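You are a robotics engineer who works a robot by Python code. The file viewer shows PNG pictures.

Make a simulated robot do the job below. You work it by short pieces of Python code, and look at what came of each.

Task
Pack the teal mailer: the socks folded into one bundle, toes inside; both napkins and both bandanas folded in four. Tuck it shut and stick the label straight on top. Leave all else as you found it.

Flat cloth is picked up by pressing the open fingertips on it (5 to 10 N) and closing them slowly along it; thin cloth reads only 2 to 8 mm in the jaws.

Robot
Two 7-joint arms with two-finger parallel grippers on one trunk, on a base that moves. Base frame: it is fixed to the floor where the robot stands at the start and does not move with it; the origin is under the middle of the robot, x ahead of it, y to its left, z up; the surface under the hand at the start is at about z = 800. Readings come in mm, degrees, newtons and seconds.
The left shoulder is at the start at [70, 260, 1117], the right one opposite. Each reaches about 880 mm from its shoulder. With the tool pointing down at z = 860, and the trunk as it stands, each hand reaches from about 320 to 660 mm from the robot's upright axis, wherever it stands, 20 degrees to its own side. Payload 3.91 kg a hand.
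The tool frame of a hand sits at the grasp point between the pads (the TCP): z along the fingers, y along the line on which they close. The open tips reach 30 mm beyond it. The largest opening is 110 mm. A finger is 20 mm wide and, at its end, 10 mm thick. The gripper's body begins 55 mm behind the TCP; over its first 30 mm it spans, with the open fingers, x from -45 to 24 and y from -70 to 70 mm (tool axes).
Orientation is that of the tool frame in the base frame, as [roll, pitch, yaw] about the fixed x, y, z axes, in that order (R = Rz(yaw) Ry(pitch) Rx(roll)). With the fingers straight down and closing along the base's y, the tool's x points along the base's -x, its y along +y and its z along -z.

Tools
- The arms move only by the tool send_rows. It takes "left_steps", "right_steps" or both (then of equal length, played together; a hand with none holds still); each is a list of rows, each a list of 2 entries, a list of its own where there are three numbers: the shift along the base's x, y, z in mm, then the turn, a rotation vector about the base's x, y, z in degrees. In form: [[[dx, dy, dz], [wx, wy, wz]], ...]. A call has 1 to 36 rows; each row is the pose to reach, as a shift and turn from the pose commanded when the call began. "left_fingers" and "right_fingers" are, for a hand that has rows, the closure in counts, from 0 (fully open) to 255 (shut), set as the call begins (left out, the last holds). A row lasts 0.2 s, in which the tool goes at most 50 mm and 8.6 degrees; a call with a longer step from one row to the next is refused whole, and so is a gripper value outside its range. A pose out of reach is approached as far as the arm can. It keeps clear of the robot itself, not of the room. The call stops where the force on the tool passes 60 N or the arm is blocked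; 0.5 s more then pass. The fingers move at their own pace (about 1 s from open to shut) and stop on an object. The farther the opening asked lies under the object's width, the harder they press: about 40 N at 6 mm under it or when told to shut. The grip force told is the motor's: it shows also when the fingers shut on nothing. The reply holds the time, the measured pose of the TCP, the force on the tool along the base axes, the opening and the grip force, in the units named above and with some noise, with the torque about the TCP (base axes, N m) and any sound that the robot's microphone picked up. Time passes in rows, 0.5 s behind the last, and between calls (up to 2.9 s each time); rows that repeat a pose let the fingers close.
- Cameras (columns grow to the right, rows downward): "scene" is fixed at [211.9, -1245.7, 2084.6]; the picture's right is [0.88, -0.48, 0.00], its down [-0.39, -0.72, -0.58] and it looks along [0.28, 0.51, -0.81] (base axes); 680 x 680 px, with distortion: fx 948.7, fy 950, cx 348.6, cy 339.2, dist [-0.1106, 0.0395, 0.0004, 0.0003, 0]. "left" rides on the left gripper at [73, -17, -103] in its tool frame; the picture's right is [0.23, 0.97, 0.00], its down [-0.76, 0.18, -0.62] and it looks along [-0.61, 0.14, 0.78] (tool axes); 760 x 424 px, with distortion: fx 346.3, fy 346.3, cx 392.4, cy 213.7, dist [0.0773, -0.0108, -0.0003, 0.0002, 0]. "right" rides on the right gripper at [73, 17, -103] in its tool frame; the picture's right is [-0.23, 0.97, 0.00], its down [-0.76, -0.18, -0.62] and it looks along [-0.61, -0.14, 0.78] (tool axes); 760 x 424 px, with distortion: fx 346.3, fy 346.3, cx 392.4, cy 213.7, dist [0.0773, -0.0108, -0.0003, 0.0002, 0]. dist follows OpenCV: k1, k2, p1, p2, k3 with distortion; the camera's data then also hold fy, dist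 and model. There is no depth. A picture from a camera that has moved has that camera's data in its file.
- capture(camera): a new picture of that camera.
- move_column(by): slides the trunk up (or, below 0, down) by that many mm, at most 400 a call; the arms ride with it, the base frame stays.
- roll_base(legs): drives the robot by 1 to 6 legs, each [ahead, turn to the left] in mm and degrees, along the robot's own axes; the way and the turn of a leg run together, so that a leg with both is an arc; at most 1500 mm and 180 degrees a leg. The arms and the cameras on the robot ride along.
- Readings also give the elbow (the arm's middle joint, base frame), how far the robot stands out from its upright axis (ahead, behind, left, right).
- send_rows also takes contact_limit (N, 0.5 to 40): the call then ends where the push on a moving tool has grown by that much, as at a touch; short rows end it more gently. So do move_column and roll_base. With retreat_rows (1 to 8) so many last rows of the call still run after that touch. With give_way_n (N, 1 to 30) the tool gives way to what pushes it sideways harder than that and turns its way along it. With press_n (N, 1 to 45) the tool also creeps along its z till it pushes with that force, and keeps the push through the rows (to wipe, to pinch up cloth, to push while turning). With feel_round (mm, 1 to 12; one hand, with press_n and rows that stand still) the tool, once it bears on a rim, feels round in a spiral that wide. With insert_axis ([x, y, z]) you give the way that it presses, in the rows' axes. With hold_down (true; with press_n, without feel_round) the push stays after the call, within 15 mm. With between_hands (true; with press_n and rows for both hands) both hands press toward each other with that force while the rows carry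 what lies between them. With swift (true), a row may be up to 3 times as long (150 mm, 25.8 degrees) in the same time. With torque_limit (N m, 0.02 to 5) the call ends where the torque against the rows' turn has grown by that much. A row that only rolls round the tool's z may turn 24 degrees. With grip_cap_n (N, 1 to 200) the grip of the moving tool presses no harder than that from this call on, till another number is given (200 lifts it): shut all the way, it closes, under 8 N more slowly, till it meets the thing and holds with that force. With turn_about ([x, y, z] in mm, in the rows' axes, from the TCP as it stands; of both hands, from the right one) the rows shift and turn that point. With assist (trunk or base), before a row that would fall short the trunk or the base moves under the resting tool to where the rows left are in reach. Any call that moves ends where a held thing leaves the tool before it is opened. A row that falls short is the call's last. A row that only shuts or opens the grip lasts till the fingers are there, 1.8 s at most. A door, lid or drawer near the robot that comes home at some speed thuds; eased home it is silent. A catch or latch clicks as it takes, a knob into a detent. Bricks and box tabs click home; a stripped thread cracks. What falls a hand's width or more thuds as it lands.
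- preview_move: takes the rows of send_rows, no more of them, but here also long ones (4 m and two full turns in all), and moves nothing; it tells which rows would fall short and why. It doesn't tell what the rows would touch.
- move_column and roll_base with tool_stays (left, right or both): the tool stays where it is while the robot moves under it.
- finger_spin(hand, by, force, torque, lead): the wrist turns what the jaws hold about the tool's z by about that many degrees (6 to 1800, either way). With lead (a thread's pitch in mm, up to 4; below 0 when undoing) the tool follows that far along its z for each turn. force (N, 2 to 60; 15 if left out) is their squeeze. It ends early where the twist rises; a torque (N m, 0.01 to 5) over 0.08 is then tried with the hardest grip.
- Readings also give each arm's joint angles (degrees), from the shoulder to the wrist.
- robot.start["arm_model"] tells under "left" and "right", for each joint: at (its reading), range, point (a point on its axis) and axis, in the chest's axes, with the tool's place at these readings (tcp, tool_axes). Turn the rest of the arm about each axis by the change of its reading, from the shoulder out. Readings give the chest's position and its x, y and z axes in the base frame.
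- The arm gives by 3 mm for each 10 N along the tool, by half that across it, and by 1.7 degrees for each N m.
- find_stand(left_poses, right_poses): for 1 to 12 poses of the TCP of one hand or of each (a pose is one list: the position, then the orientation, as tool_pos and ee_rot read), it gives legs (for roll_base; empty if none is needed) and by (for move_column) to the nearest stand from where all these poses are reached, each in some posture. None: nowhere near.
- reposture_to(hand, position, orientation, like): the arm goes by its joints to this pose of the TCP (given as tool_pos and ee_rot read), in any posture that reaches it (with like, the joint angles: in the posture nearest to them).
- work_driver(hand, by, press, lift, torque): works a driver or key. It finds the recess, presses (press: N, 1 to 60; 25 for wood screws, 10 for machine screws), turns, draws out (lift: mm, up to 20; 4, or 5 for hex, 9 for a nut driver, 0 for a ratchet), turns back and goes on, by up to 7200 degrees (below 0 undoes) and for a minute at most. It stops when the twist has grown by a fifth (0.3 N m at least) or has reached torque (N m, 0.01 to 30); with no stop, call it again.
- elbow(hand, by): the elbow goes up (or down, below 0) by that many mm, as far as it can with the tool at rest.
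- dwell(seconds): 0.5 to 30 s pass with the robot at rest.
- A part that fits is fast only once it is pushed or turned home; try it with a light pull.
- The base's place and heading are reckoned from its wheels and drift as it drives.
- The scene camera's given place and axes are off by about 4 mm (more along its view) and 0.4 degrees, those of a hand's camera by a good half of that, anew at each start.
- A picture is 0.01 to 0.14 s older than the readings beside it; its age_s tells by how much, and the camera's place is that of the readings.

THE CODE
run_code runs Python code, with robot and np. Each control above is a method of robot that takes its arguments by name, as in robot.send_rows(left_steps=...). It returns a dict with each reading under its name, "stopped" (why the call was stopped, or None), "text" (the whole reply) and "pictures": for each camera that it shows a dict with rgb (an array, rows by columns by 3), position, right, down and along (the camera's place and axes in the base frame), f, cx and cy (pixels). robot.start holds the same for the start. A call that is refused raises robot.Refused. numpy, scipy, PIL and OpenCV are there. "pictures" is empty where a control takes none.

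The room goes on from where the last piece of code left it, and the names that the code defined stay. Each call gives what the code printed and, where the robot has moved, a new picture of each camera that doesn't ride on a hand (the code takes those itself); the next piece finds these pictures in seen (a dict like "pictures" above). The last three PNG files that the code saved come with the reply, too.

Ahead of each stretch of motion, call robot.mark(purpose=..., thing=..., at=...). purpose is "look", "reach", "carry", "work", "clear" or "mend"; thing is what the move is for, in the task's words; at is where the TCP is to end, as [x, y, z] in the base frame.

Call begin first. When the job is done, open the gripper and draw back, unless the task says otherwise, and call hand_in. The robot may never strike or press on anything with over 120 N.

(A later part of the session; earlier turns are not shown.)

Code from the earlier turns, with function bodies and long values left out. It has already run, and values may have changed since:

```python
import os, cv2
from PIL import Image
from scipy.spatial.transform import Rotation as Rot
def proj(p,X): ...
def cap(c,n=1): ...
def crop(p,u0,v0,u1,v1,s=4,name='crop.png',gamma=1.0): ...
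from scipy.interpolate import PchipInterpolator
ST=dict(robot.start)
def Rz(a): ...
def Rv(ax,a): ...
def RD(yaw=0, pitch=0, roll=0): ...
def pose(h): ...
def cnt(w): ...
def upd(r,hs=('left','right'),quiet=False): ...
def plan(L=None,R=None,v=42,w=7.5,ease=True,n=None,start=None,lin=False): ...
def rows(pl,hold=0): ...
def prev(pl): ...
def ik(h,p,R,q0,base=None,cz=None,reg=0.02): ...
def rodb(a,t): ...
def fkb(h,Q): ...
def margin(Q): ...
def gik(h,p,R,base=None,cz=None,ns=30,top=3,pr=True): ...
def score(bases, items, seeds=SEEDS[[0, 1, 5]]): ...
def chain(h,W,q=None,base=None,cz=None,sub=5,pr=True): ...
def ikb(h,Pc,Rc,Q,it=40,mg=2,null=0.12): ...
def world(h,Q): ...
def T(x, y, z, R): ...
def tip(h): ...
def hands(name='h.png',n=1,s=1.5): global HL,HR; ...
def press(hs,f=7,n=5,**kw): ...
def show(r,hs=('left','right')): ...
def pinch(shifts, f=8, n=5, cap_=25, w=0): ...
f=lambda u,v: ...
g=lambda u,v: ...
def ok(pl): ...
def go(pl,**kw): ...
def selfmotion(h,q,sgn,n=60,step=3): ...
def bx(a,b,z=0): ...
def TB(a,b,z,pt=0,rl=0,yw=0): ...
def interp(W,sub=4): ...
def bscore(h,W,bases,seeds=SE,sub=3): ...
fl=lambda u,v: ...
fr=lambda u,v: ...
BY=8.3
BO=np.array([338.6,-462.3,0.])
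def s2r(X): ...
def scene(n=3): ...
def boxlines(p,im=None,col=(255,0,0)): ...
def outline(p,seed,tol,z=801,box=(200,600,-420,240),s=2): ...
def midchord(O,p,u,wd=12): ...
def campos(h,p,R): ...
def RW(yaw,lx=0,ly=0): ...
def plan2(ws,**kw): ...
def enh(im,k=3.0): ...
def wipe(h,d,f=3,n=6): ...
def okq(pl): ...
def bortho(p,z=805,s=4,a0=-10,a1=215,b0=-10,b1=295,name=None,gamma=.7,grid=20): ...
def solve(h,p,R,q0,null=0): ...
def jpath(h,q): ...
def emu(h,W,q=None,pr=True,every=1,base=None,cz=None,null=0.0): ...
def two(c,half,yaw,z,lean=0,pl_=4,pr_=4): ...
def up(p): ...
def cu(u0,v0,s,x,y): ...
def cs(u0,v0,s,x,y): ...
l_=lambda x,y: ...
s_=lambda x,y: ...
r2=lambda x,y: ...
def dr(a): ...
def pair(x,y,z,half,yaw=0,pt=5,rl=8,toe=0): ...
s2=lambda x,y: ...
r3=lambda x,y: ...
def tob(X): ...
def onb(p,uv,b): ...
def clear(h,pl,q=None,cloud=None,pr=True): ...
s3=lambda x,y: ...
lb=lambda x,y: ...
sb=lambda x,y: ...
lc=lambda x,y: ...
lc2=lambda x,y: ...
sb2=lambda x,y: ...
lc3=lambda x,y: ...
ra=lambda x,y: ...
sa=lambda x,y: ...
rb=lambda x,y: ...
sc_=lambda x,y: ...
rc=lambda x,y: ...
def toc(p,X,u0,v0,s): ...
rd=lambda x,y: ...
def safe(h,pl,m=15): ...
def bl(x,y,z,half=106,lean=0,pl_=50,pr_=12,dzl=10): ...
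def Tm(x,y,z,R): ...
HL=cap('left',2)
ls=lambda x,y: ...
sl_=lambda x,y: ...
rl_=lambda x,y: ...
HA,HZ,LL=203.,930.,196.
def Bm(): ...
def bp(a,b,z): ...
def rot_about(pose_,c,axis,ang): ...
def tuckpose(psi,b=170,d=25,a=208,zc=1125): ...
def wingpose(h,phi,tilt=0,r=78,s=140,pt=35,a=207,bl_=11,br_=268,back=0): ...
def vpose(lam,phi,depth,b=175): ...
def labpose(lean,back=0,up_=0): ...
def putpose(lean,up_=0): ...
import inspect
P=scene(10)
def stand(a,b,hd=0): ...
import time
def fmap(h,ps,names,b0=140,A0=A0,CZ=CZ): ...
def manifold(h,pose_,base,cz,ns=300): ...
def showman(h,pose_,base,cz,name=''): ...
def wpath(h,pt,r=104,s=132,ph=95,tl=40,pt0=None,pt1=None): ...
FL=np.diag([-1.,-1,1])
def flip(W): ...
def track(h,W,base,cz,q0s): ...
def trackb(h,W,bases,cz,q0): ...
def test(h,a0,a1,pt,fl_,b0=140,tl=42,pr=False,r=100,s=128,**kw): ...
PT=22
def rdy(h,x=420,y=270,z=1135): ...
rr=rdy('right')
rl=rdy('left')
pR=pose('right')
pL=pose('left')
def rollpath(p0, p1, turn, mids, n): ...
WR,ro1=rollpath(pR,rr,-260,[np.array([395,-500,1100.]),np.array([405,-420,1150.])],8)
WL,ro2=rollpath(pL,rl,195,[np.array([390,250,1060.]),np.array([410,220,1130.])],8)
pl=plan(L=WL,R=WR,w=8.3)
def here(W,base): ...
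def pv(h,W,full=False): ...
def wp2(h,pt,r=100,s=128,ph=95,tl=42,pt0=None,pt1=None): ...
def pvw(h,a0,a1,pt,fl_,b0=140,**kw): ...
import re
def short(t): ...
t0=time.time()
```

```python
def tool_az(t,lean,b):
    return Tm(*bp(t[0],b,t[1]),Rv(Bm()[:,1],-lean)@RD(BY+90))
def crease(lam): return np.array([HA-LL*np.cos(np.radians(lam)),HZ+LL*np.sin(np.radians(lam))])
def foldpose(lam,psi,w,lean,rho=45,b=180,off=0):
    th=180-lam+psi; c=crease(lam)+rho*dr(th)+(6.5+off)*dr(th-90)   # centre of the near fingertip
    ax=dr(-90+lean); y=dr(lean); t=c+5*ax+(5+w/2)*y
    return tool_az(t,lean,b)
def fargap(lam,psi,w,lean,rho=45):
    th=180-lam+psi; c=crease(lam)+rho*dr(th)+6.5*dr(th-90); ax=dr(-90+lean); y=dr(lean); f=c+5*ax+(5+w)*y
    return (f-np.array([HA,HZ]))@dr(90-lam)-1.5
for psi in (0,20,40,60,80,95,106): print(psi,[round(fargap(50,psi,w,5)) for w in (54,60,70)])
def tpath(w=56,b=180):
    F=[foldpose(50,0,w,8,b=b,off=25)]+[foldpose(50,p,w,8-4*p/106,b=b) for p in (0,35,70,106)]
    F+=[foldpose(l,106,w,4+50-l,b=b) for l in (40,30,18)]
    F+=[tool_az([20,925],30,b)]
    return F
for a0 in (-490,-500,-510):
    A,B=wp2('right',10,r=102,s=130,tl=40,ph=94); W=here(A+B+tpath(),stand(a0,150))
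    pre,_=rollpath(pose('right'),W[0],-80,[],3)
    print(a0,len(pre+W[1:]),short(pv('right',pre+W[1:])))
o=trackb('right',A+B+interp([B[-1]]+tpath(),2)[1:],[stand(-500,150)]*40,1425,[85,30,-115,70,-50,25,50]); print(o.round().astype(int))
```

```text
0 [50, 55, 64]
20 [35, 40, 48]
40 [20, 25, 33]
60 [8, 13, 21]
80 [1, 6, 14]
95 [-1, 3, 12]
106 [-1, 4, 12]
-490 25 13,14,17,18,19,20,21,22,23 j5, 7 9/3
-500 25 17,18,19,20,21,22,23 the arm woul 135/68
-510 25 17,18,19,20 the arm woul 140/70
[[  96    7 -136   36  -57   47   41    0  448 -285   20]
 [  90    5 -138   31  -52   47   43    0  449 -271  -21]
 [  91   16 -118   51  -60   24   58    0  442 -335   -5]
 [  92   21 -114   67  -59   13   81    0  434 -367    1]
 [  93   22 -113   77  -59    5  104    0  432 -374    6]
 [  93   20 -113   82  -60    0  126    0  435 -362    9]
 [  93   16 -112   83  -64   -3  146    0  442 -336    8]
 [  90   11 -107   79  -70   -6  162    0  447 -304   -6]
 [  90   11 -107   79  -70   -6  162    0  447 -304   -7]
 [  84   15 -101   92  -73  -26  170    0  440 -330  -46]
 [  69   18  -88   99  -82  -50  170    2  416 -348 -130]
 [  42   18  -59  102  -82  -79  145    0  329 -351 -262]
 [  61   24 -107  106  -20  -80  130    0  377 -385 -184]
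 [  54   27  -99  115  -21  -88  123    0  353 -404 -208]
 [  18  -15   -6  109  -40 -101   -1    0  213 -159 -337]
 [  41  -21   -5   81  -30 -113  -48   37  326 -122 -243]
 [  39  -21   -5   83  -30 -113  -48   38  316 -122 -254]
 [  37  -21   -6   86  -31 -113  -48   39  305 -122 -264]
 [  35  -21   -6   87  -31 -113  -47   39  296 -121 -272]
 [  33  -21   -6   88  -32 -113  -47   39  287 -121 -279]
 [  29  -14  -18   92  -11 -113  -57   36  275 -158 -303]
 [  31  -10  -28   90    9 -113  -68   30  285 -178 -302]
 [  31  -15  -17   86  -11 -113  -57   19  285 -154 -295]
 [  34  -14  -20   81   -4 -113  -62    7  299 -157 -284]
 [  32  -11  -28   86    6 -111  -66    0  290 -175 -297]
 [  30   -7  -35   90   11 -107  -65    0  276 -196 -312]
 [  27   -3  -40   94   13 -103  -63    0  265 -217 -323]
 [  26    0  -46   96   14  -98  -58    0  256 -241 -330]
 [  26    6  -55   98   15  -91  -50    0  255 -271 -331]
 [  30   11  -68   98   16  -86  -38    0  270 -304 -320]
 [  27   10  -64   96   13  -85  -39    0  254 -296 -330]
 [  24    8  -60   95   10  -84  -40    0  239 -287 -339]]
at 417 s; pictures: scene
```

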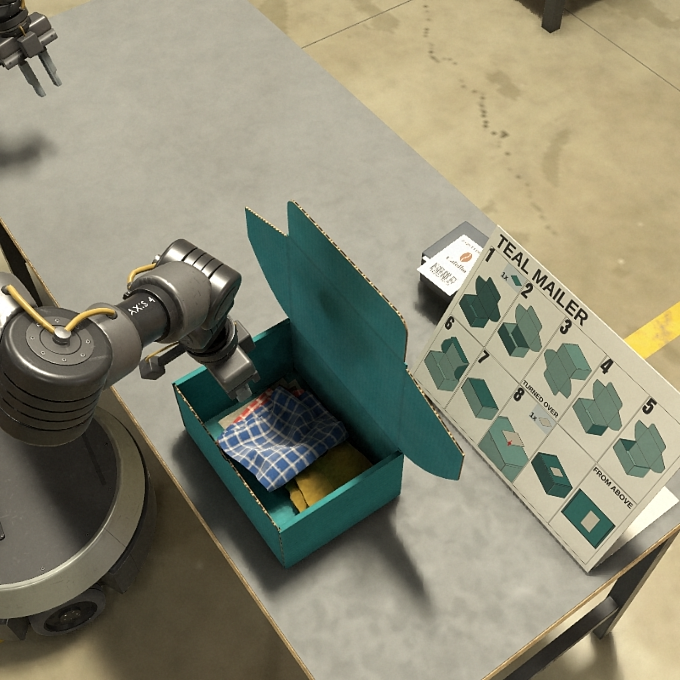

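```python
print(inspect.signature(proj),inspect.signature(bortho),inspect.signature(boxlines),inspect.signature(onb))
def lidview(p,name,a0=203,a1=208,s=2.4,g=0.7):
    bs=np.arange(-140,420,1/s); zs=np.arange(1230,890,-1/s); Bq,Zq=np.meshgrid(bs,zs); Aq=a0+(a1-a0)*(Zq-930)/195
    X=np.array(BO)*[1,1,0]+Aq[...,None]*np.r_[dr(BY),0]+Bq[...,None]*np.r_[dr(BY-90),0]+Zq[...,None]*np.array([0,0,1.])
    uv=np.array(proj(p,X.reshape(-1,3))).reshape(Bq.shape+(2,)).astype(np.float32)
    im=cv2.remap(p['rgb'],uv[...,0],uv[...,1],cv2.INTER_CUBIC); im=(255*(im/255.)**g).astype(np.uint8)
    for b in range(-120,420,20): cv2.line(im,(int((b+140)*s),0),(int((b+140)*s),12),(255,0,0),1); 
    for b in range(-100,420,100): cv2.putText(im,str(b),(int((b+140)*s),28),0,.5,(255,0,0),1)
    for z in range(910,1230,20): cv2.line(im,(0,int((1230-z)*s)),(12,int((1230-z)*s)),(255,0,0),1); cv2.putText(im,str(z-930),(14,int((1230-z)*s)+4),0,.4,(255,0,0),1)
    Image.fromarray(im).save(name)
lidview(P,'lv.png')
```

```text
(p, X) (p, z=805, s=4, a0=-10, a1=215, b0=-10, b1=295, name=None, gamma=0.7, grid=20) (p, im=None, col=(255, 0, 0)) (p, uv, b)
at 417 s; pictures: lv.png
```

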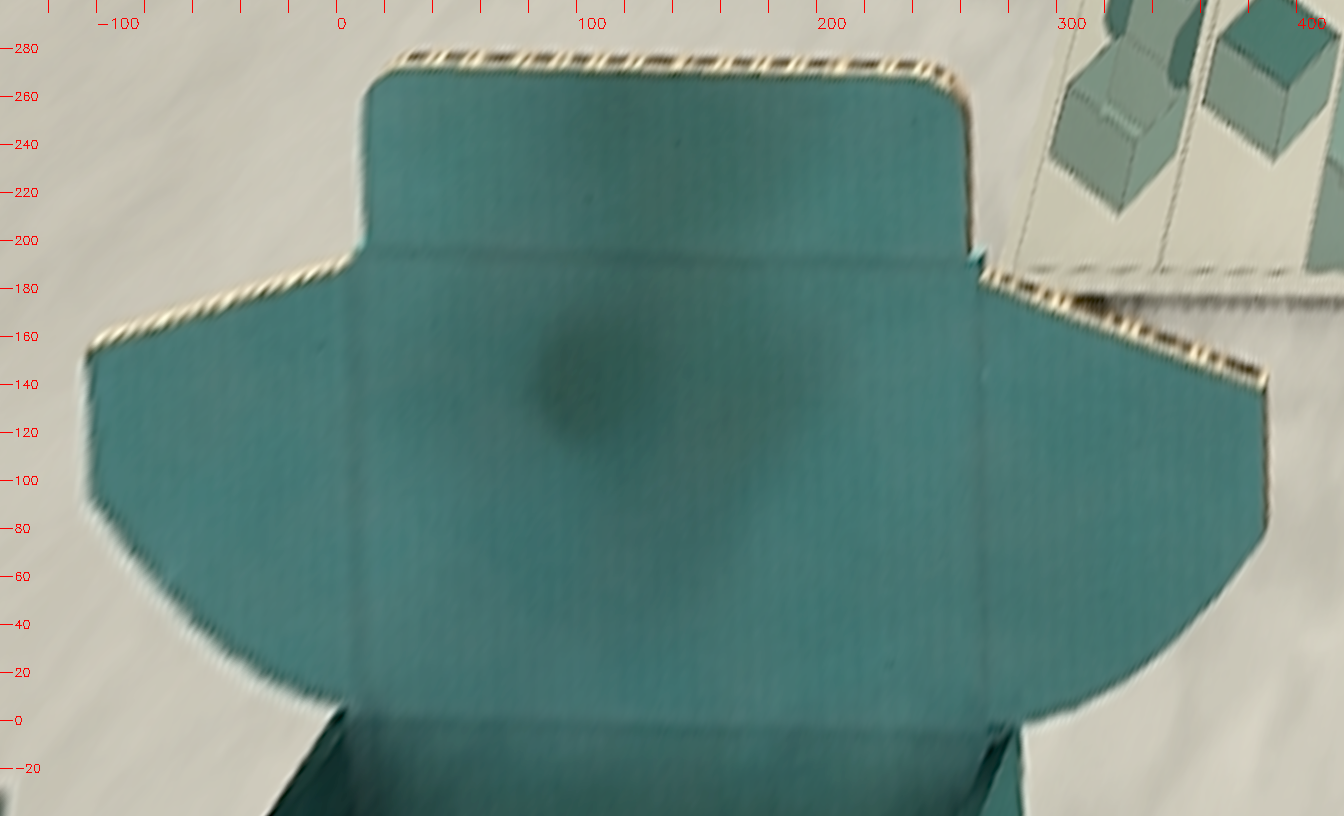

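```python
def tpath(lam=54,w=56,b=180):
    l0=max(0,54-lam)
    F=[foldpose(lam,0,w,8,b=b,off=25)]+[foldpose(lam,p,w,8+(l0-8)*p/106,b=b) for p in (0,50,106)]
    F+=[foldpose(l,106,w,54-l,b=b) for l in (36,18)]
    F+=[tool_az([20,925],30,b)]
    return F
def fullpv(h,a0,a1,pt,b0=150,fl_=0,pr=False,tl=36,**kw):
    A,B=wp2(h,pt,r=100,s=126,tl=tl,ph=95,**kw)
    if fl_: A,B=flip(A),flip(B)
    if h=='right': B=B+tpath(90-tl)
    W=here(A,stand(a0,b0))+here([B[0]],stand((a0+a1)/2,b0))+here(B,stand(a1,b0))
    pre,_=rollpath(pose(h),W[0],-80 if h=='right' else 15,[],3)
    Wd=interp([pre[-1]]+W[1:],3); o=trackb(h,Wd,[ST['robot x, y, heading']]*len(Wd),1425,[85,30,-115,70,-50,25,-130 if fl_ else 50])
    if pr: print(o[::3].round().astype(int))
    return ('' if fl_ else short(pv(h,pre+W[1:])))+'  e%.0f q5 %.0f q6 %.0f q4 %.0f q7 %.0f'%(o[:,7].max(),o[:,4].min(),o[:,5].min(),o[:,3].min(),o[:,6].max())
for a0,a1 in ((-490,-490),(-485,-550),(-485,-580),(-485,-610)):
    print(a0,a1,'L20',fullpv('left',a0,a1,20),'| R0',fullpv('right',a0,a1,0),'| R10',fullpv('right',a0,a1,10))
    print('      flip L20',fullpv('left',a0,a1,20,fl_=1),'| R0',fullpv('right',a0,a1,0,fl_=1),'| R10',fullpv('right',a0,a1,10,fl_=1))
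```

```text
-490 -490 L20 14 j5, 7 15/5  e6 q5 -82 q6 -93 q4 36 q7 170 | R0 17,18 j5, 7 33/0  e20 q5 -82 q6 -69 q4 32 q7 170 | R10 15,18,19,20,21,22 j5, 7 22/7  e48 q5 -82 q6 -113 q4 36 q7 170
      flip L20   e0 q5 -73 q6 -94 q4 39 q7 15 | R0   e0 q5 -69 q6 -54 q4 33 q7 96 | R10   e0 q5 -80 q6 -71 q4 38 q7 96
-485 -550 L20 OK  e0 q5 -73 q6 -83 q4 39 q7 170 | R0 OK  e0 q5 -79 q6 -68 q4 34 q7 167 | R10 OK  e10 q5 -71 q6 -113 q4 38 q7 166
      flip L20   e0 q5 -62 q6 -83 q4 42 q7 -5 | R0   e0 q5 -66 q6 -52 q4 36 q7 77 | R10   e10 q5 -62 q6 -113 q4 40 q7 -9
-485 -580 L20 OK  e0 q5 -73 q6 -78 q4 39 q7 170 | R0 OK  e4 q5 -77 q6 -67 q4 19 q7 159 | R10 OK  e4 q5 -82 q6 -78 q4 19 q7 166
      flip L20   e0 q5 -62 q6 -78 q4 42 q7 -5 | R0   e4 q5 -67 q6 -51 q4 19 q7 69 | R10   e0 q5 -62 q6 -110 q4 40 q7 -9
-485 -610 L20 OK  e0 q5 -73 q6 -73 q4 39 q7 170 | R0 12,18,21 j3 28/0  e41 q5 -70 q6 -66 q4 12 q7 159 | R10 18,21 j3 12/6  e41 q5 -73 q6 -74 q4 17 q7 166
      flip L20   e0 q5 -62 q6 -74 q4 42 q7 -5 | R0   e44 q5 -70 q6 -49 q4 18 q7 73 | R10   e0 q5 -62 q6 -101 q4 21 q7 -9
at 417 s; pictures: scene
```

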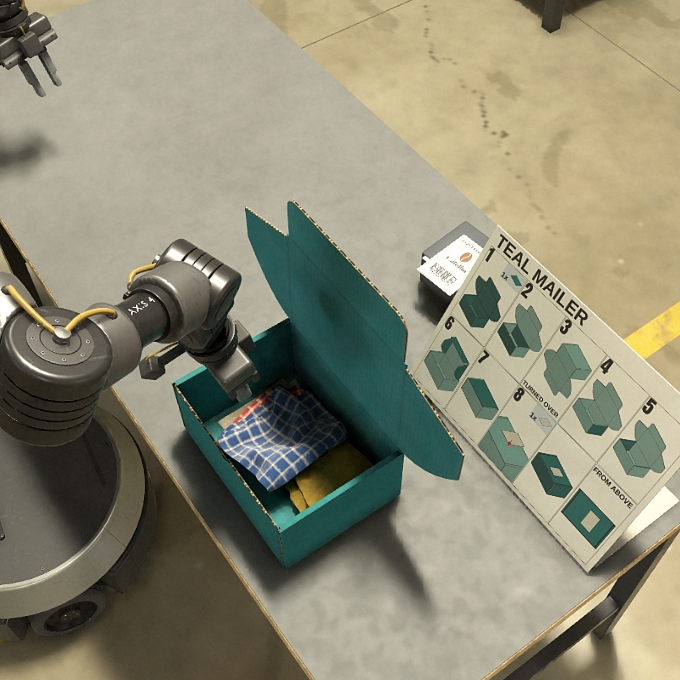

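```python
def rleave(p,b=180):
    # from the right wing up and over the tuck's tip to its outer face
    t=tob(p[0]+30*p[1][:,2])
    return [Tm(*bp(t[0]-18,t[1],t[2]+62),Rv(Bm()[:,1],8)@p[1]),Tm(*bp(t[0]-45,t[1]-10,1135),RD(BY+35,12)),Tm(*bp(50,215,1180),Rv(Bm()[:,1],-8)@RD(BY+75))]
def fullpv(h,a0,pt,b0=150,pr=False,tl=36,r=100,s=126,**kw):
    A,B=wp2(h,pt,r=r,s=s,tl=tl,ph=95,**kw)
    if h=='right': B=B[:-1]+rleave(B[-2])+tpath(90-tl)
    W=here(A+B[1:],stand(a0,b0))
    pre,_=rollpath(pose(h),W[0],-80 if h=='right' else 15,[],3)
    Wd=interp([pre[-1]]+W[1:],3); o=trackb(h,Wd,[ST['robot x, y, heading']]*len(Wd),1425,[85,30,-115,70,-50,25,50])
    if pr: print(o[::3].round().astype(int))
    return '%-22s'%short(pv(h,pre+W[1:]))+' e%.0f q5 %.0f q6 %.0f q4 %.0f q7 %.0f'%(o[:,7].max(),o[:,4].min(),o[:,5].min(),o[:,3].min(),o[:,6].max())
for b0 in (130,160,190):
  for a0 in (-485,-497,-510):
    print(b0,a0,'L18',fullpv('left',a0,18,b0),'| R0',fullpv('right',a0,0,b0),'| R5',fullpv('right',a0,5,b0))
```

```text
130 -485 L18 12,13 j5, 7 30/10      e10 q5 -82 q6 -94 q4 40 q7 170 | R0 15,16 j5, 7 50/6       e25 q5 -82 q6 -68 q4 35 q7 170 | R5 15,16 j5, 7 52/6       e136 q5 -82 q6 -113 q4 37 q7 170
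130 -497 L18 OK                     e5 q5 -82 q6 -92 q4 33 q7 170 | R0 15,16 j5, 7 40/5       e20 q5 -82 q6 -67 q4 29 q7 170 | R5 15,16 j5, 7 42/5       e147 q5 -77 q6 -113 q4 31 q7 170
130 -510 L18 OK                     e0 q5 -81 q6 -89 q4 28 q7 170 | R0 4,15 j3 55/0           e22 q5 -82 q6 -66 q4 21 q7 170 | R5 15,16 j5, 7 31/4       e123 q5 -74 q6 -113 q4 19 q7 168
160 -485 L18 12 j5, 7 15/5          e6 q5 -82 q6 -92 q4 38 q7 170 | R0 15,16 j5, 7 59/7       e30 q5 -82 q6 -68 q4 34 q7 170 | R5 13,15,16 j5, 7 22/7    e149 q5 -82 q6 -113 q4 36 q7 170
160 -497 L18 OK                     e1 q5 -82 q6 -90 q4 32 q7 170 | R0 15,16 j5, 7 49/6       e24 q5 -82 q6 -70 q4 27 q7 170 | R5 15,16 j5, 7 50/6       e142 q5 -82 q6 -113 q4 30 q7 170
160 -510 L18 OK                     e0 q5 -77 q6 -87 q4 27 q7 169 | R0 3,4,15,16 j3 5/1       e21 q5 -82 q6 -69 q4 13 q7 170 | R5 15,16 j5, 7 39/5       e115 q5 -78 q6 -113 q4 11 q7 169
190 -485 L18 OK                     e1 q5 -82 q6 -90 q4 36 q7 170 | R0 13,14,15,16 j5, 7 14/5 e33 q5 -82 q6 -67 q4 32 q7 170 | R5 12,13,14,15,16 j5, 7 5/1 e132 q5 -82 q6 -113 q4 35 q7 170
190 -497 L18 OK                     e0 q5 -76 q6 -87 q4 31 q7 169 | R0 15,16 j5, 7 54/7       e28 q5 -82 q6 -73 q4 26 q7 170 | R5 15,16 j5, 7 55/7       e116 q5 -82 q6 -113 q4 30 q7 170
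190 -510 L18 OK                     e0 q5 -73 q6 -85 q4 25 q7 166 | R0 3,4,15,16 j3 8/1       e29 q5 -82 q6 -73 q4 24 q7 170 | R5 4,15,16 j3 19/0        e112 q5 -81 q6 -113 q4 11 q7 170
at 417 s; pictures: scene
```

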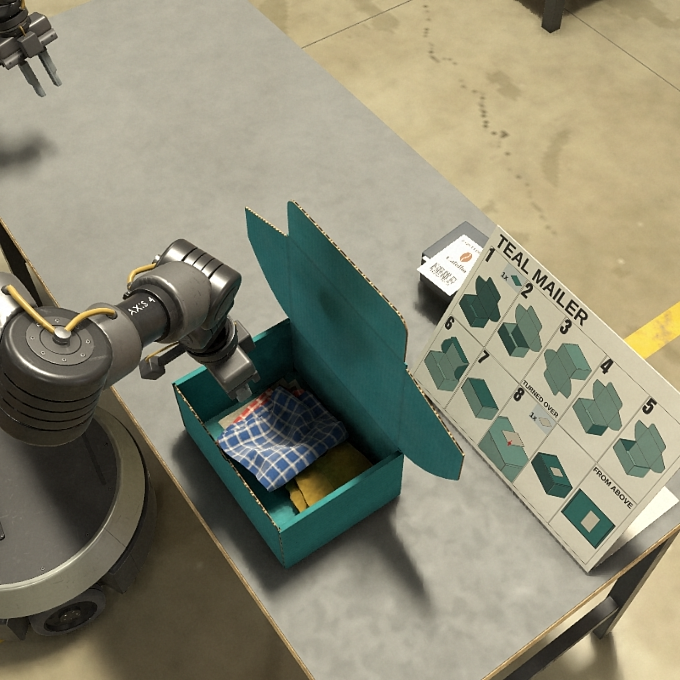

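```python
PTS={'left':19,'right':0}
def rdy(h,x=410,y=250,z=1135):
    b=ST['robot x, y, heading']; sg=1 if h=='right' else -1
    p=np.array([b[0],b[1],0])+Rz(b[2])@np.array([x,-sg*y,z]); return Tm(*p,RD(b[2]+sg*90,PTS[h]))
rr=rdy('right'); rl=rdy('left')
WR,_=rollpath(pose('right'),rr,-80,[np.array([400,-470,1105.])],4)
WL,_=rollpath(pose('left'),rl,15,[],4)
pl=plan(L=WL,R=WR); print(len(pl['left']),okq(pl)); safe('right',pl)
robot.mark(purpose='reach',thing="the mailer's side flaps",at=np.round(rr[0]).tolist())
go(pl,lw=32,rw=32,grip_cap_n=200)
hands()
```

```text
12 OK
right clear fore,wrist,neck,body,cam [134. 119. 119.  72. 152.] err 0.0
  left [ 414.5  175.  1163.8] [-179.8   18.9   89.6] F [0.  0.  0.2] w 32.0 g 0.1 q [  98   55 -104  129  -63    5   74]
  right [ 408.7 -335.  1164.6] [-179.6   -0.2  -90.9] F [ 0.  -0.5  0.2] w 32.0 g 0.0 q [ 108   38 -116  131  -70    1   91]
  t 420.2 stopped None |
at 420 s; pictures: scene, h.png
```

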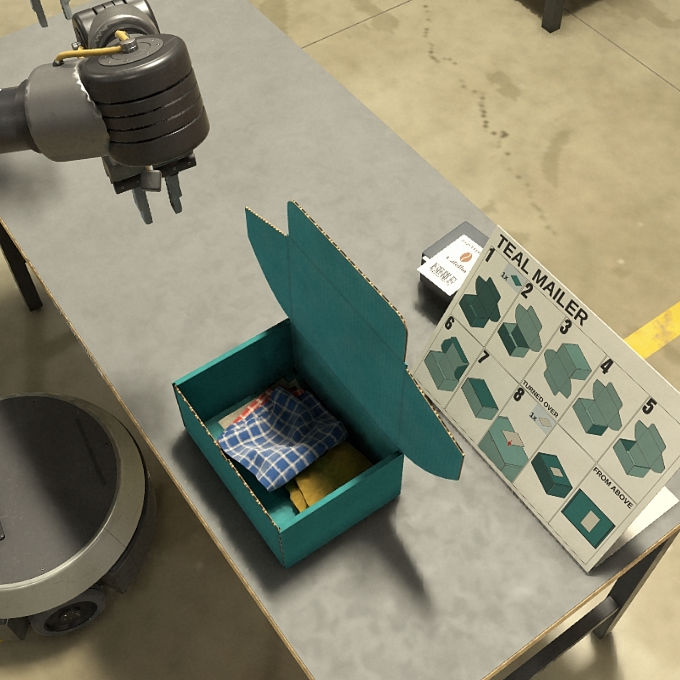

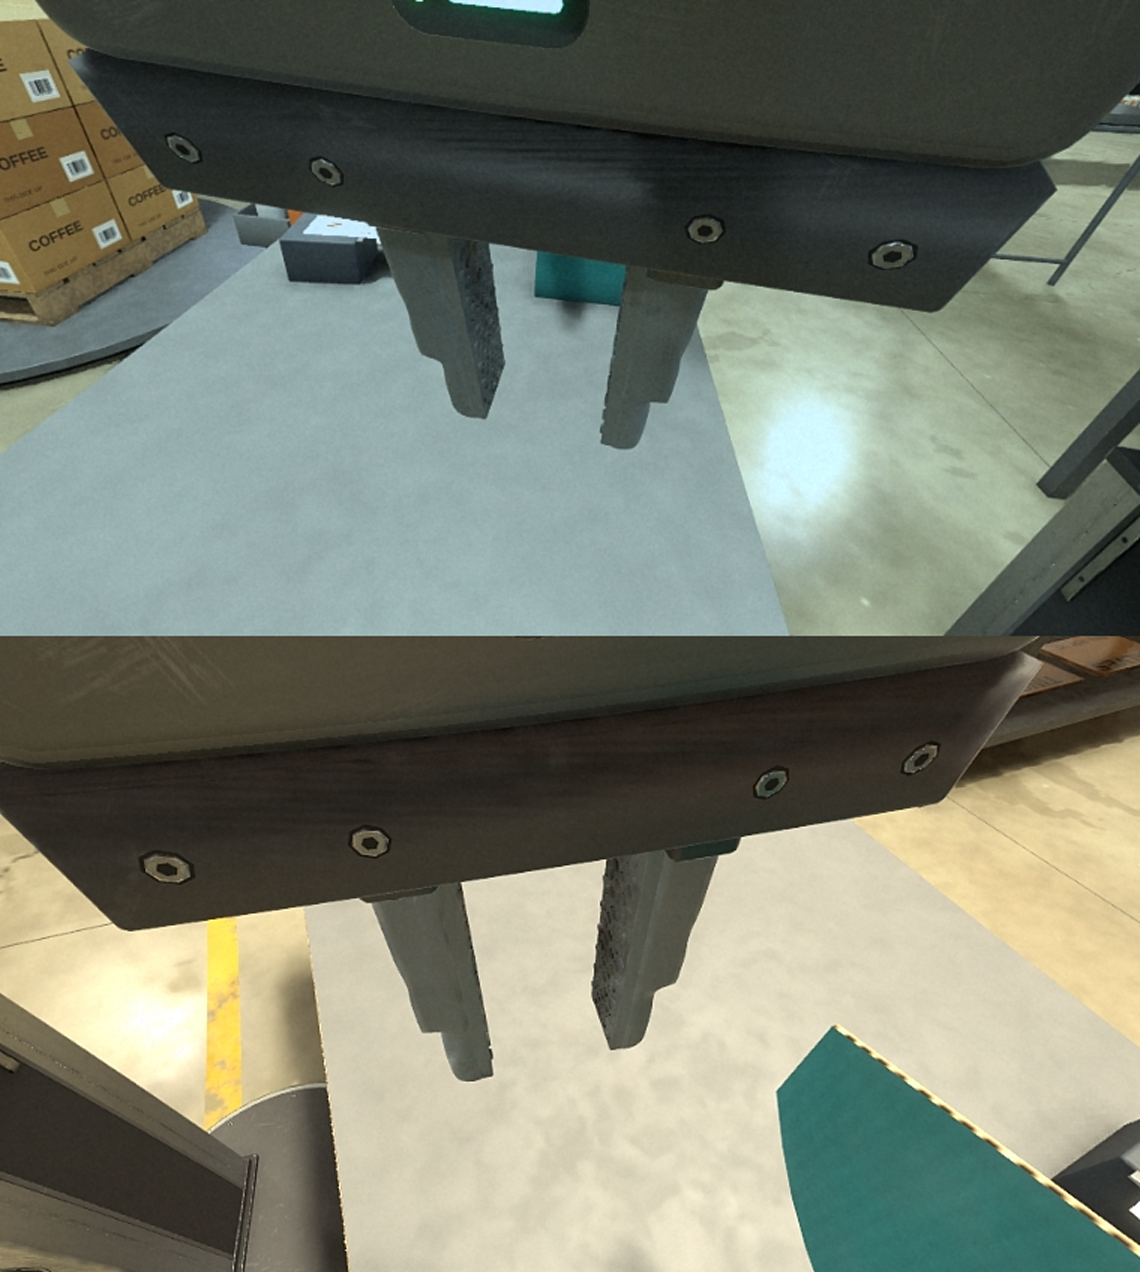

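```python
def floorview(p,x0=-1000,x1=700,y0=-2000,y1=200,s=0.5):
    xs=np.arange(x1,x0,-1/s); ys=np.arange(y1,y0,-1/s); Y,X=np.meshgrid(ys,xs); Pt=np.stack([X,Y,0*X],-1).reshape(-1,3)
    d=(Pt-p['position']); fz=d@p['along']; uv=np.array(proj(p,Pt)); bad=(fz<=1)|(np.hypot(d@p['right'],d@p['down'])>1.5*fz); uv[bad]=-50
    uv=uv.reshape(X.shape+(2,)).astype(np.float32); im=cv2.remap(p['rgb'],uv[...,0],uv[...,1],cv2.INTER_LINEAR)
    f=lambda x,y:(int((y1-y)*s),int((x1-x)*s))
    for a,b in ((-480,150),(-560,150),(-279,-426)):
        q=bx(a,b); cv2.circle(im,f(q[0],q[1]),int(280*s),(255,0,0),1)
    Image.fromarray(im).save('fl.png')
floorview(HL); print(ST['stands out'])
def simlegs(legs,b=None):
    x,y,h=b or ST['robot x, y, heading']; out=[]
    for d,t in legs:
        for k in range(20):
            h+=t/40; x+=d/20*np.cos(np.radians(h)); y+=d/20*np.sin(np.radians(h)); h+=t/40; out.append((x,y,h))
    return np.array(out)
from scipy.optimize import fsolve
tg=stand(-480,150)
def f_(v,l1=-110,l3=-110):
    o=simlegs([[l1,v[0]],[v[1],0],[l3,tg[2]-ST['robot x, y, heading'][2]-v[0]]])[-1]; return [o[0]-tg[0],o[1]-tg[1]]
v=fsolve(f_,[85,-450]); legs=[[-110,round(v[0],1)],[round(v[1]),0],[-110,round(tg[2]-ST['robot x, y, heading'][2]-v[0],1)]]; print(tg,legs)
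o=simlegs(legs); b=ST['robot x, y, heading']
for h in ('left','right'):
    loc=Rz(-b[2])@(pose(h)[0]-[b[0],b[1],0]); tr=np.array([Rz(k[2])@loc+[k[0],k[1],0] for k in o]); print(h,tob(tr)[::6].round().tolist())
```

```text
[470.0, 280.0, 620.0, 550.0]
[np.float64(-114.71894860295936), np.float64(-680.0198448408125), 8.3] [[-110, np.float64(92.7)], [-452, 0], [-110, np.float64(-83.8)]]
left [[145.0, -656.0, 1164.0], [-44.0, -824.0, 1164.0], [-289.0, -884.0, 1164.0], [-534.0, -824.0, 1164.0], [-583.0, -690.0, 1164.0], [-597.0, -555.0, 1164.0], [-612.0, -421.0, 1164.0], [-523.0, -373.0, 1164.0], [-328.0, -349.0, 1164.0], [-163.0, -244.0, 1164.0]]
right [[106.0, -147.0, 1165.0], [160.0, -356.0, 1165.0], [109.0, -566.0, 1165.0], [-33.0, -728.0, 1165.0], [-76.0, -635.0, 1165.0], [-90.0, -500.0, 1165.0], [-105.0, -365.0, 1165.0], [-40.0, -209.0, 1165.0], [39.0, 5.0, 1165.0], [19.0, 232.0, 1165.0]]
at 420 s; pictures: fl.png
```

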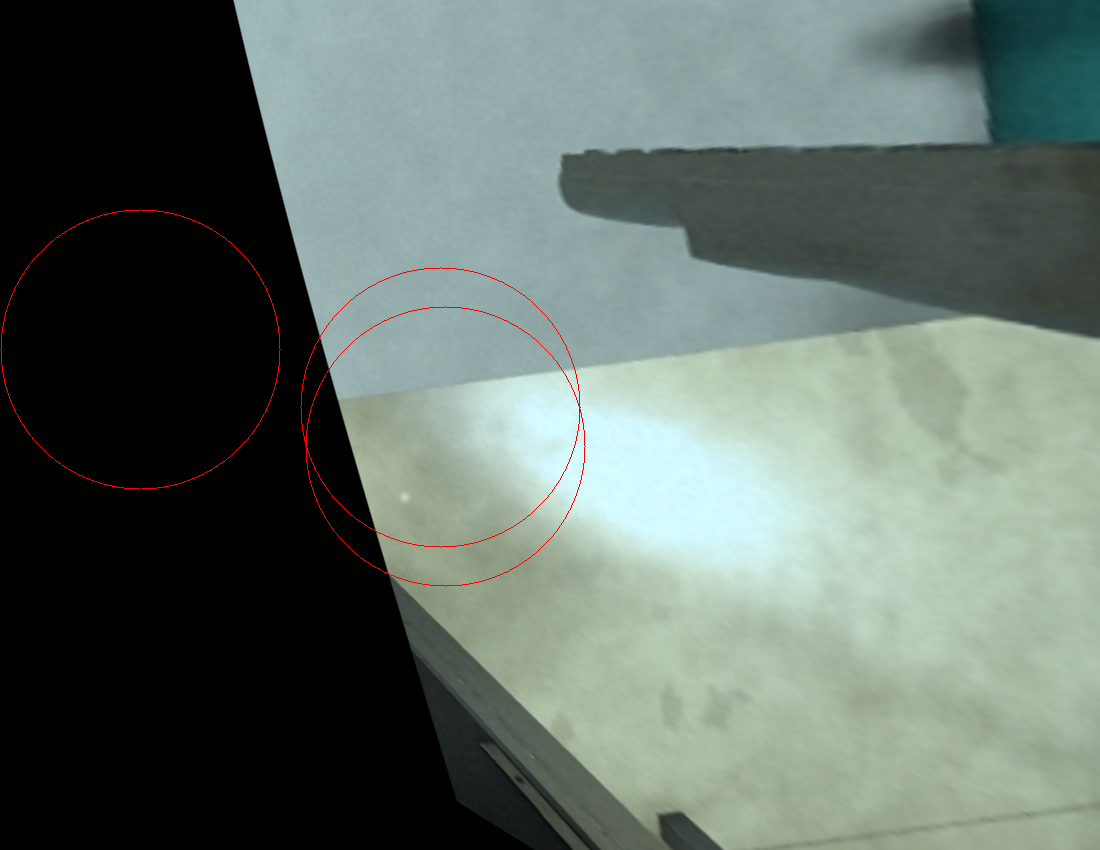

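```python
legs=[[float(a),float(b)] for a,b in legs]
robot.mark(purpose='reach',thing="the mailer's side flaps",at=np.round(bp(-70,400,1165)).tolist())
r=upd(robot.roll_base(legs=legs)); print(ST['robot x, y, heading'],tob(list(ST['robot x, y, heading'][:2])+[0]),ST['chest position'])
hands(n=3)
```

```text
left [ 244.3 -349.8 1163.3] [-179.8   18.9  100.4] F [-0.1  0.1  0.5] w 32.0 g 0.0 q [  98   55 -104  129  -63    5   74]
  right [ 334.9 -851.6 1164.1] [-179.7   -0.3  -80.1] F [ 0.  -0.1  0.3] w 32.0 g 0.0 q [ 108   38 -116  131  -70    1   91]
  t 430.6 stopped None | 
[-114.0, -673.6, 10.5] [-478.4  143.8    0. ] [-112.9, -676.6, 1425.2]
at 431 s; pictures: scene, h.png
```

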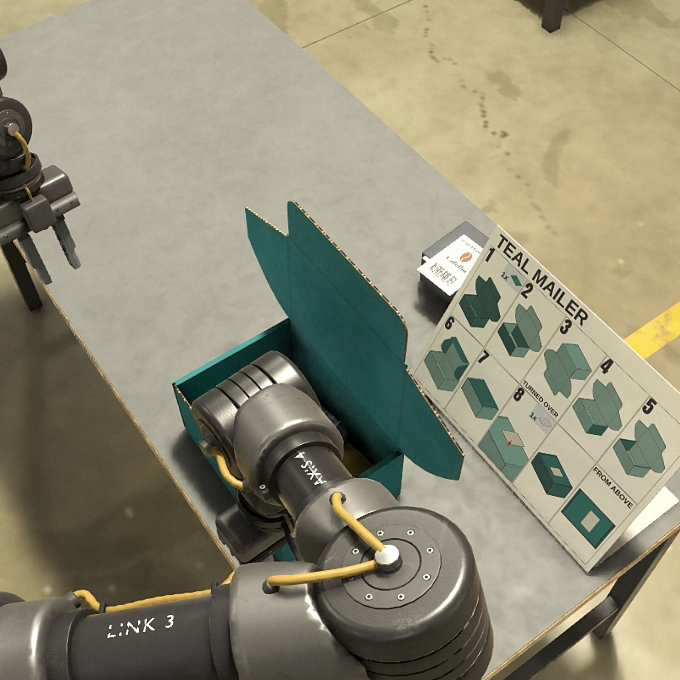

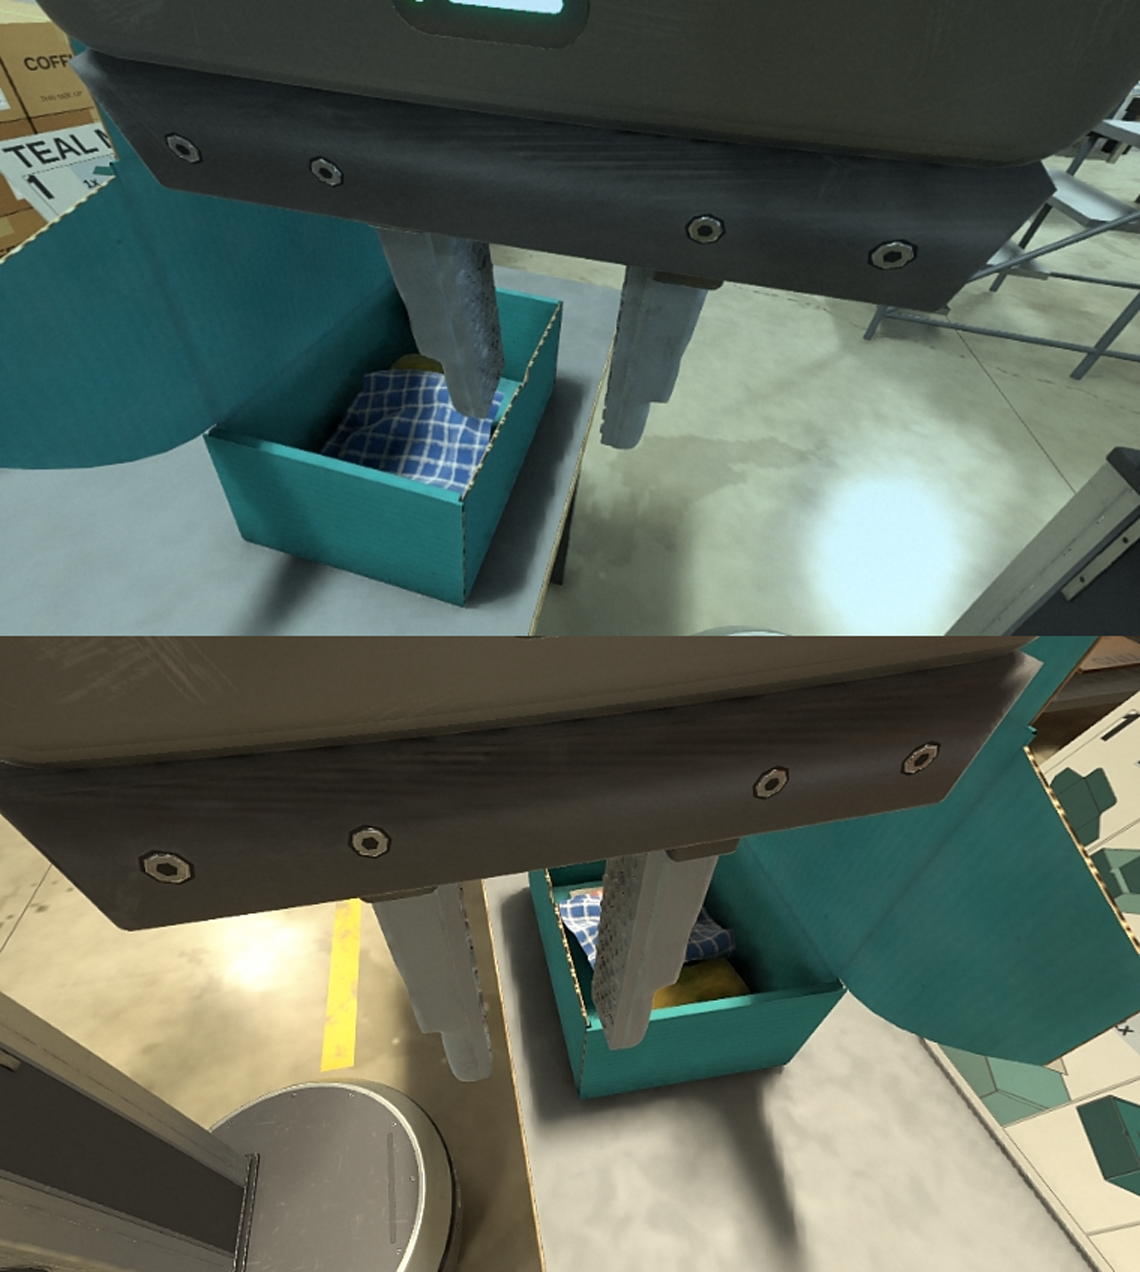

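```python
HL=cap('left',8);HR=cap('right',8); HL0,HR0=HL,HR
crop(up(HL),0,90,400,424,3.5,'a.png',0.7); crop(up(HR),330,30,760,330,3.5,'b.png',0.7)
```

```text
at 431 s; pictures: a.png, b.png
```

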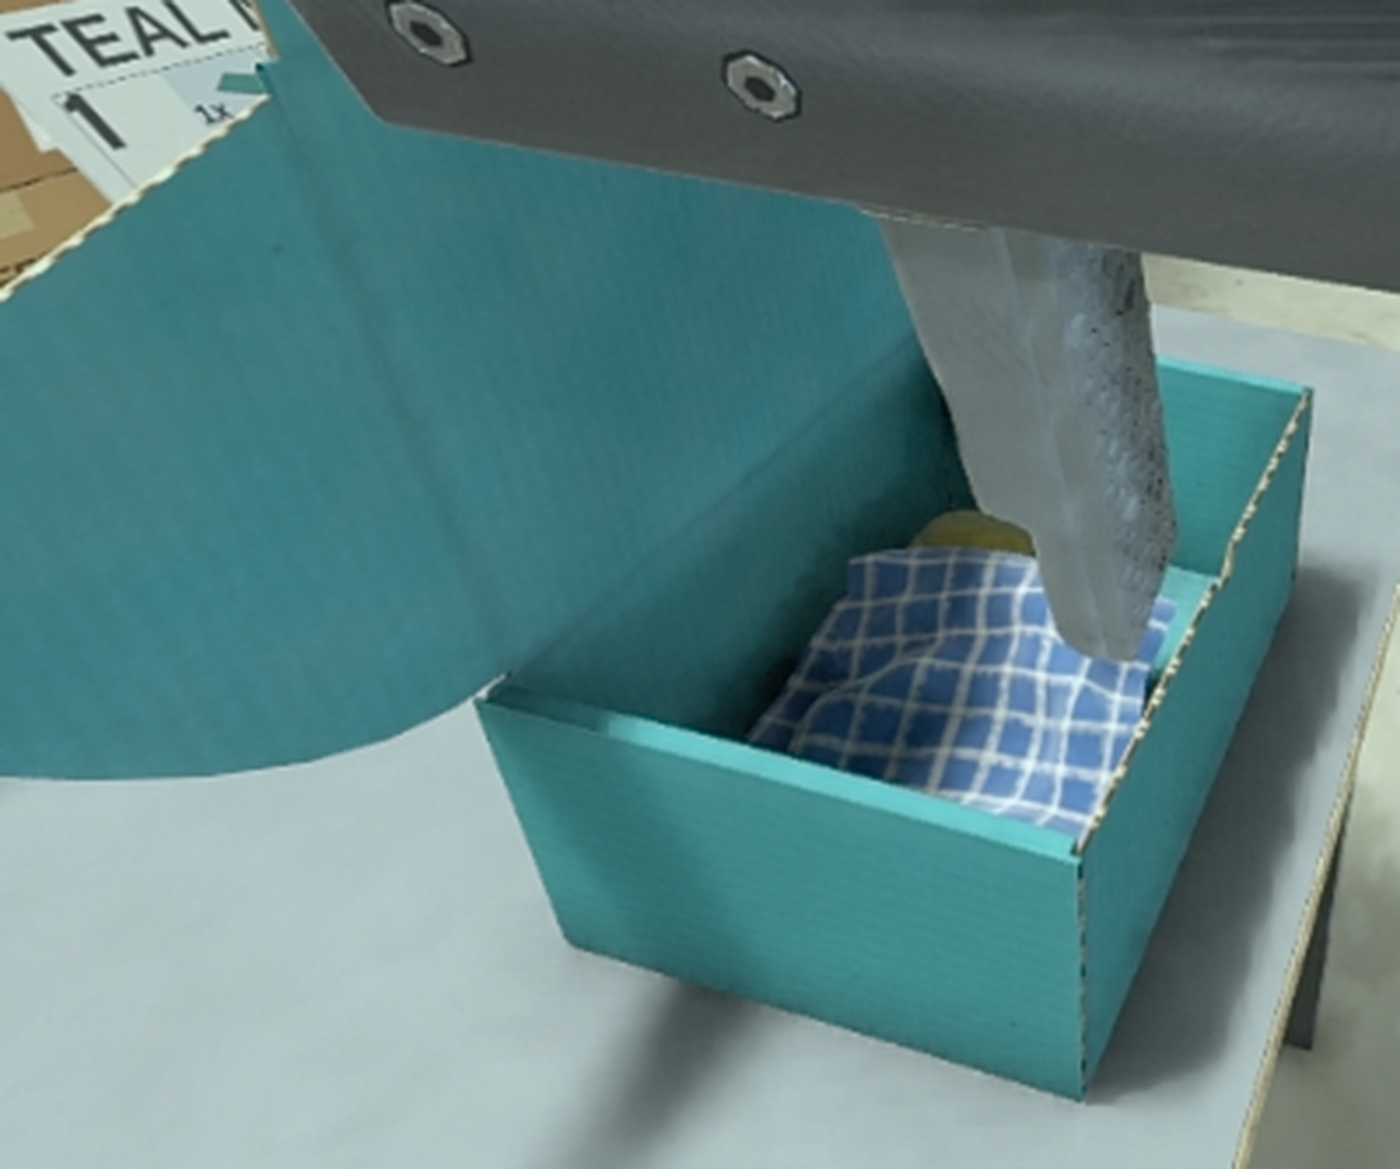

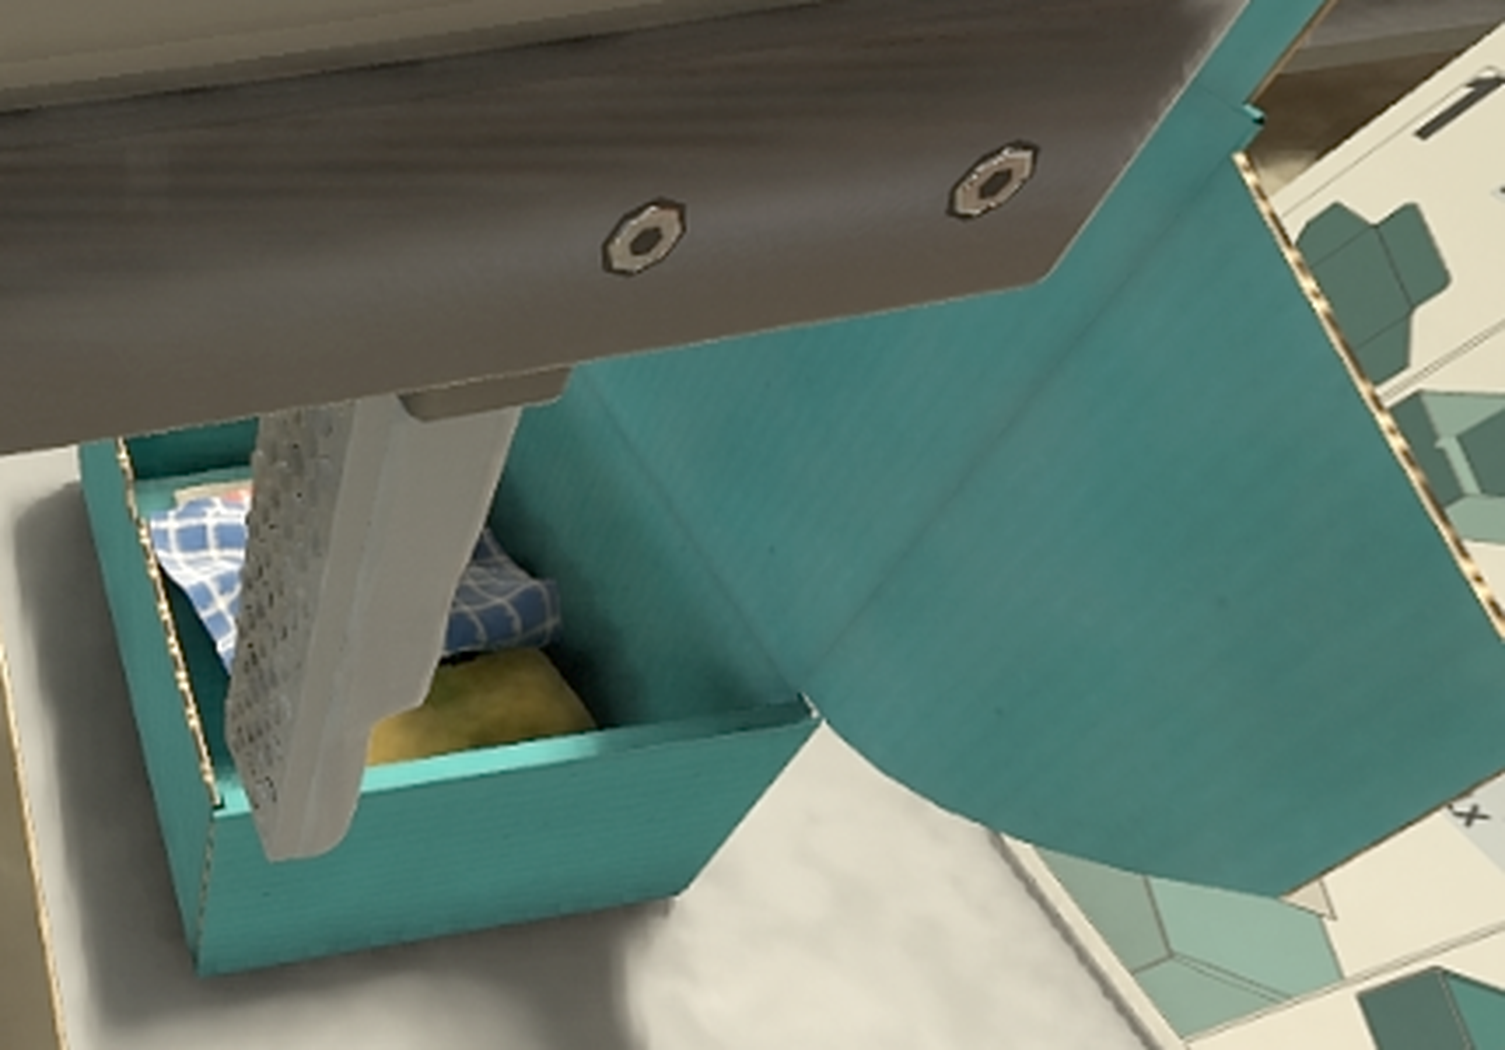

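```python
from scipy.optimize import least_squares
P_open=P
cl=lambda x,y:cu(0,90,3.5,x,y); cr=lambda x,y:cu(330,30,3.5,x,y); cs_=lambda x,y:np.array([160+x/3-.5,180+y/3-.5])
OBS=[('L','FLT',cl(1080,858)),('L','FLB',cl(1085,1102)),('L','BLT',cl(476,702)),('L','BLB',cl(568,944)),('L','FRT',cl(1311,389)),('L','LCL',cl(260,66)),
     ('R','FRT',cr(214,813)),('R','FRB',cr(200,976)),('R','BRT',cr(823,719)),('R','BRB',cr(680,895)),('R','LCR',cr(1260,120)),('R','WRL',cr(1280,896)),
     ('S','FLT',cs_(38,611)),('S','FLB',cs_(78,745)),('S','FRT',cs_(362,1060)),('S','FRB',cs_(378,1164)),('S','BRT',cs_(732,820)),('S','BRB',cs_(722,942)),('S','LCR',cs_(740,556)),('S','WRL',cs_(894,899)),('S','WRU',cs_(910,828)),('S','WLU',cs_(256,85))]
def camadj(p,d):
    q=dict(p); Rm=Rot.from_rotvec(np.radians(d[3:6])).as_matrix(); q['position']=p['position']+d[:3]
    for k in ('right','down','along'): q[k]=Rm@p[k]
    return q
def boxpts(v):
    D,W,H,la,lz,lb,wr,ws0,ws1,wa=v
    return dict(FLT=(0,0,H),FLB=(0,0,800),BLT=(D,0,H),BLB=(D,0,800),FRT=(0,W,H),FRB=(0,W,800),BRT=(D,W,H),BRB=(D,W,800),LCL=(la,lb,lz),LCR=(la,W-lb,lz),
       WRL=(D+(la-D)*.43+wa,W+wr,ws0),WRU=(D+(la-D)*.75+wa,W+wr,ws1),WLU=(D+(la-D)*.75+wa,-wr,ws1))
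def res(x):
    o=np.r_[x[0],x[1],0]; pts=boxpts(x[3:13]); C={'L':camadj(HL0,x[13:19]),'R':camadj(HR0,x[19:25]),'S':camadj(P_open,x[25:31])}; r=[]
    for c,n,uv in OBS:
        a,b,z=pts[n]; oo,yw=(o,x[2]) if c!='S' else (np.r_[x[31],x[32],0],x[33])
        X=oo+np.r_[a*dr(yw)+b*dr(yw-90),z]; r+=list((proj(C[c],X)[0]-uv)/0.8)
    r+=list(x[13:16]/2)+list(x[16:19]/.25)+list(x[19:22]/2)+list(x[22:25]/.25)+list(x[25:28]/3)+list(x[28:31]/.3)+[x[12]/3]
    return np.array(r)
x0=np.r_[BO[0],BO[1],BY,203,281,930,207,1124,5,106,1010,1079,0,np.zeros(18),BO[0],BO[1],BY]
sol=least_squares(res,x0); x=sol.x; sd=np.sqrt(np.diag(np.linalg.inv(sol.jac.T@sol.jac)))
print(x.round(1)); print(sd.round(1)); print(res(x)[:2*len(OBS)].reshape(-1,2).round(1).tolist())
```

```text
[ 332.7 -452.5    7.6  204.3  285.2  927.5  207.4 1126.1   12.4  106.  1014.6 1076.9   -1.3   -0.9   -0.1    1.2    0.1   -0.2   -0.3    0.9    0.1   -1.5
    0.     0.     0.1   -0.    -0.     0.2   -0.     0.3   -0.   335.7 -458.5    7.6]
[2.  1.8 0.2 0.8 1.3 0.9 1.5 1.4 1.2 0.7 1.6 1.9 1.2 1.7 1.8 1.4 0.1 0.2 0.2 1.7 1.8 1.4 0.2 0.2 0.2 3.  3.  2.7 0.2 0.2 0.3 6.8 6.1 0.3]
[[-0.1, -0.9], [0.5, 0.2], [0.2, 0.8], [-0.1, -0.5], [-0.2, 0.3], [-0.3, 0.4], [-1.0, -0.6], [0.8, 0.0], [0.6, -0.1], [-0.5, 0.8], [-0.1, -0.2], [-0.0, 0.2], [0.7, 0.2], [-0.1, -0.5], [-0.6, -1.0], [-0.1, 1.5], [-0.0, -0.6], [-0.6, -0.1], [0.4, 0.2], [0.2, 0.3], [0.3, -0.3], [-0.2, 0.3]]
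at 431 s; pictures: none, as the robot has not moved
```

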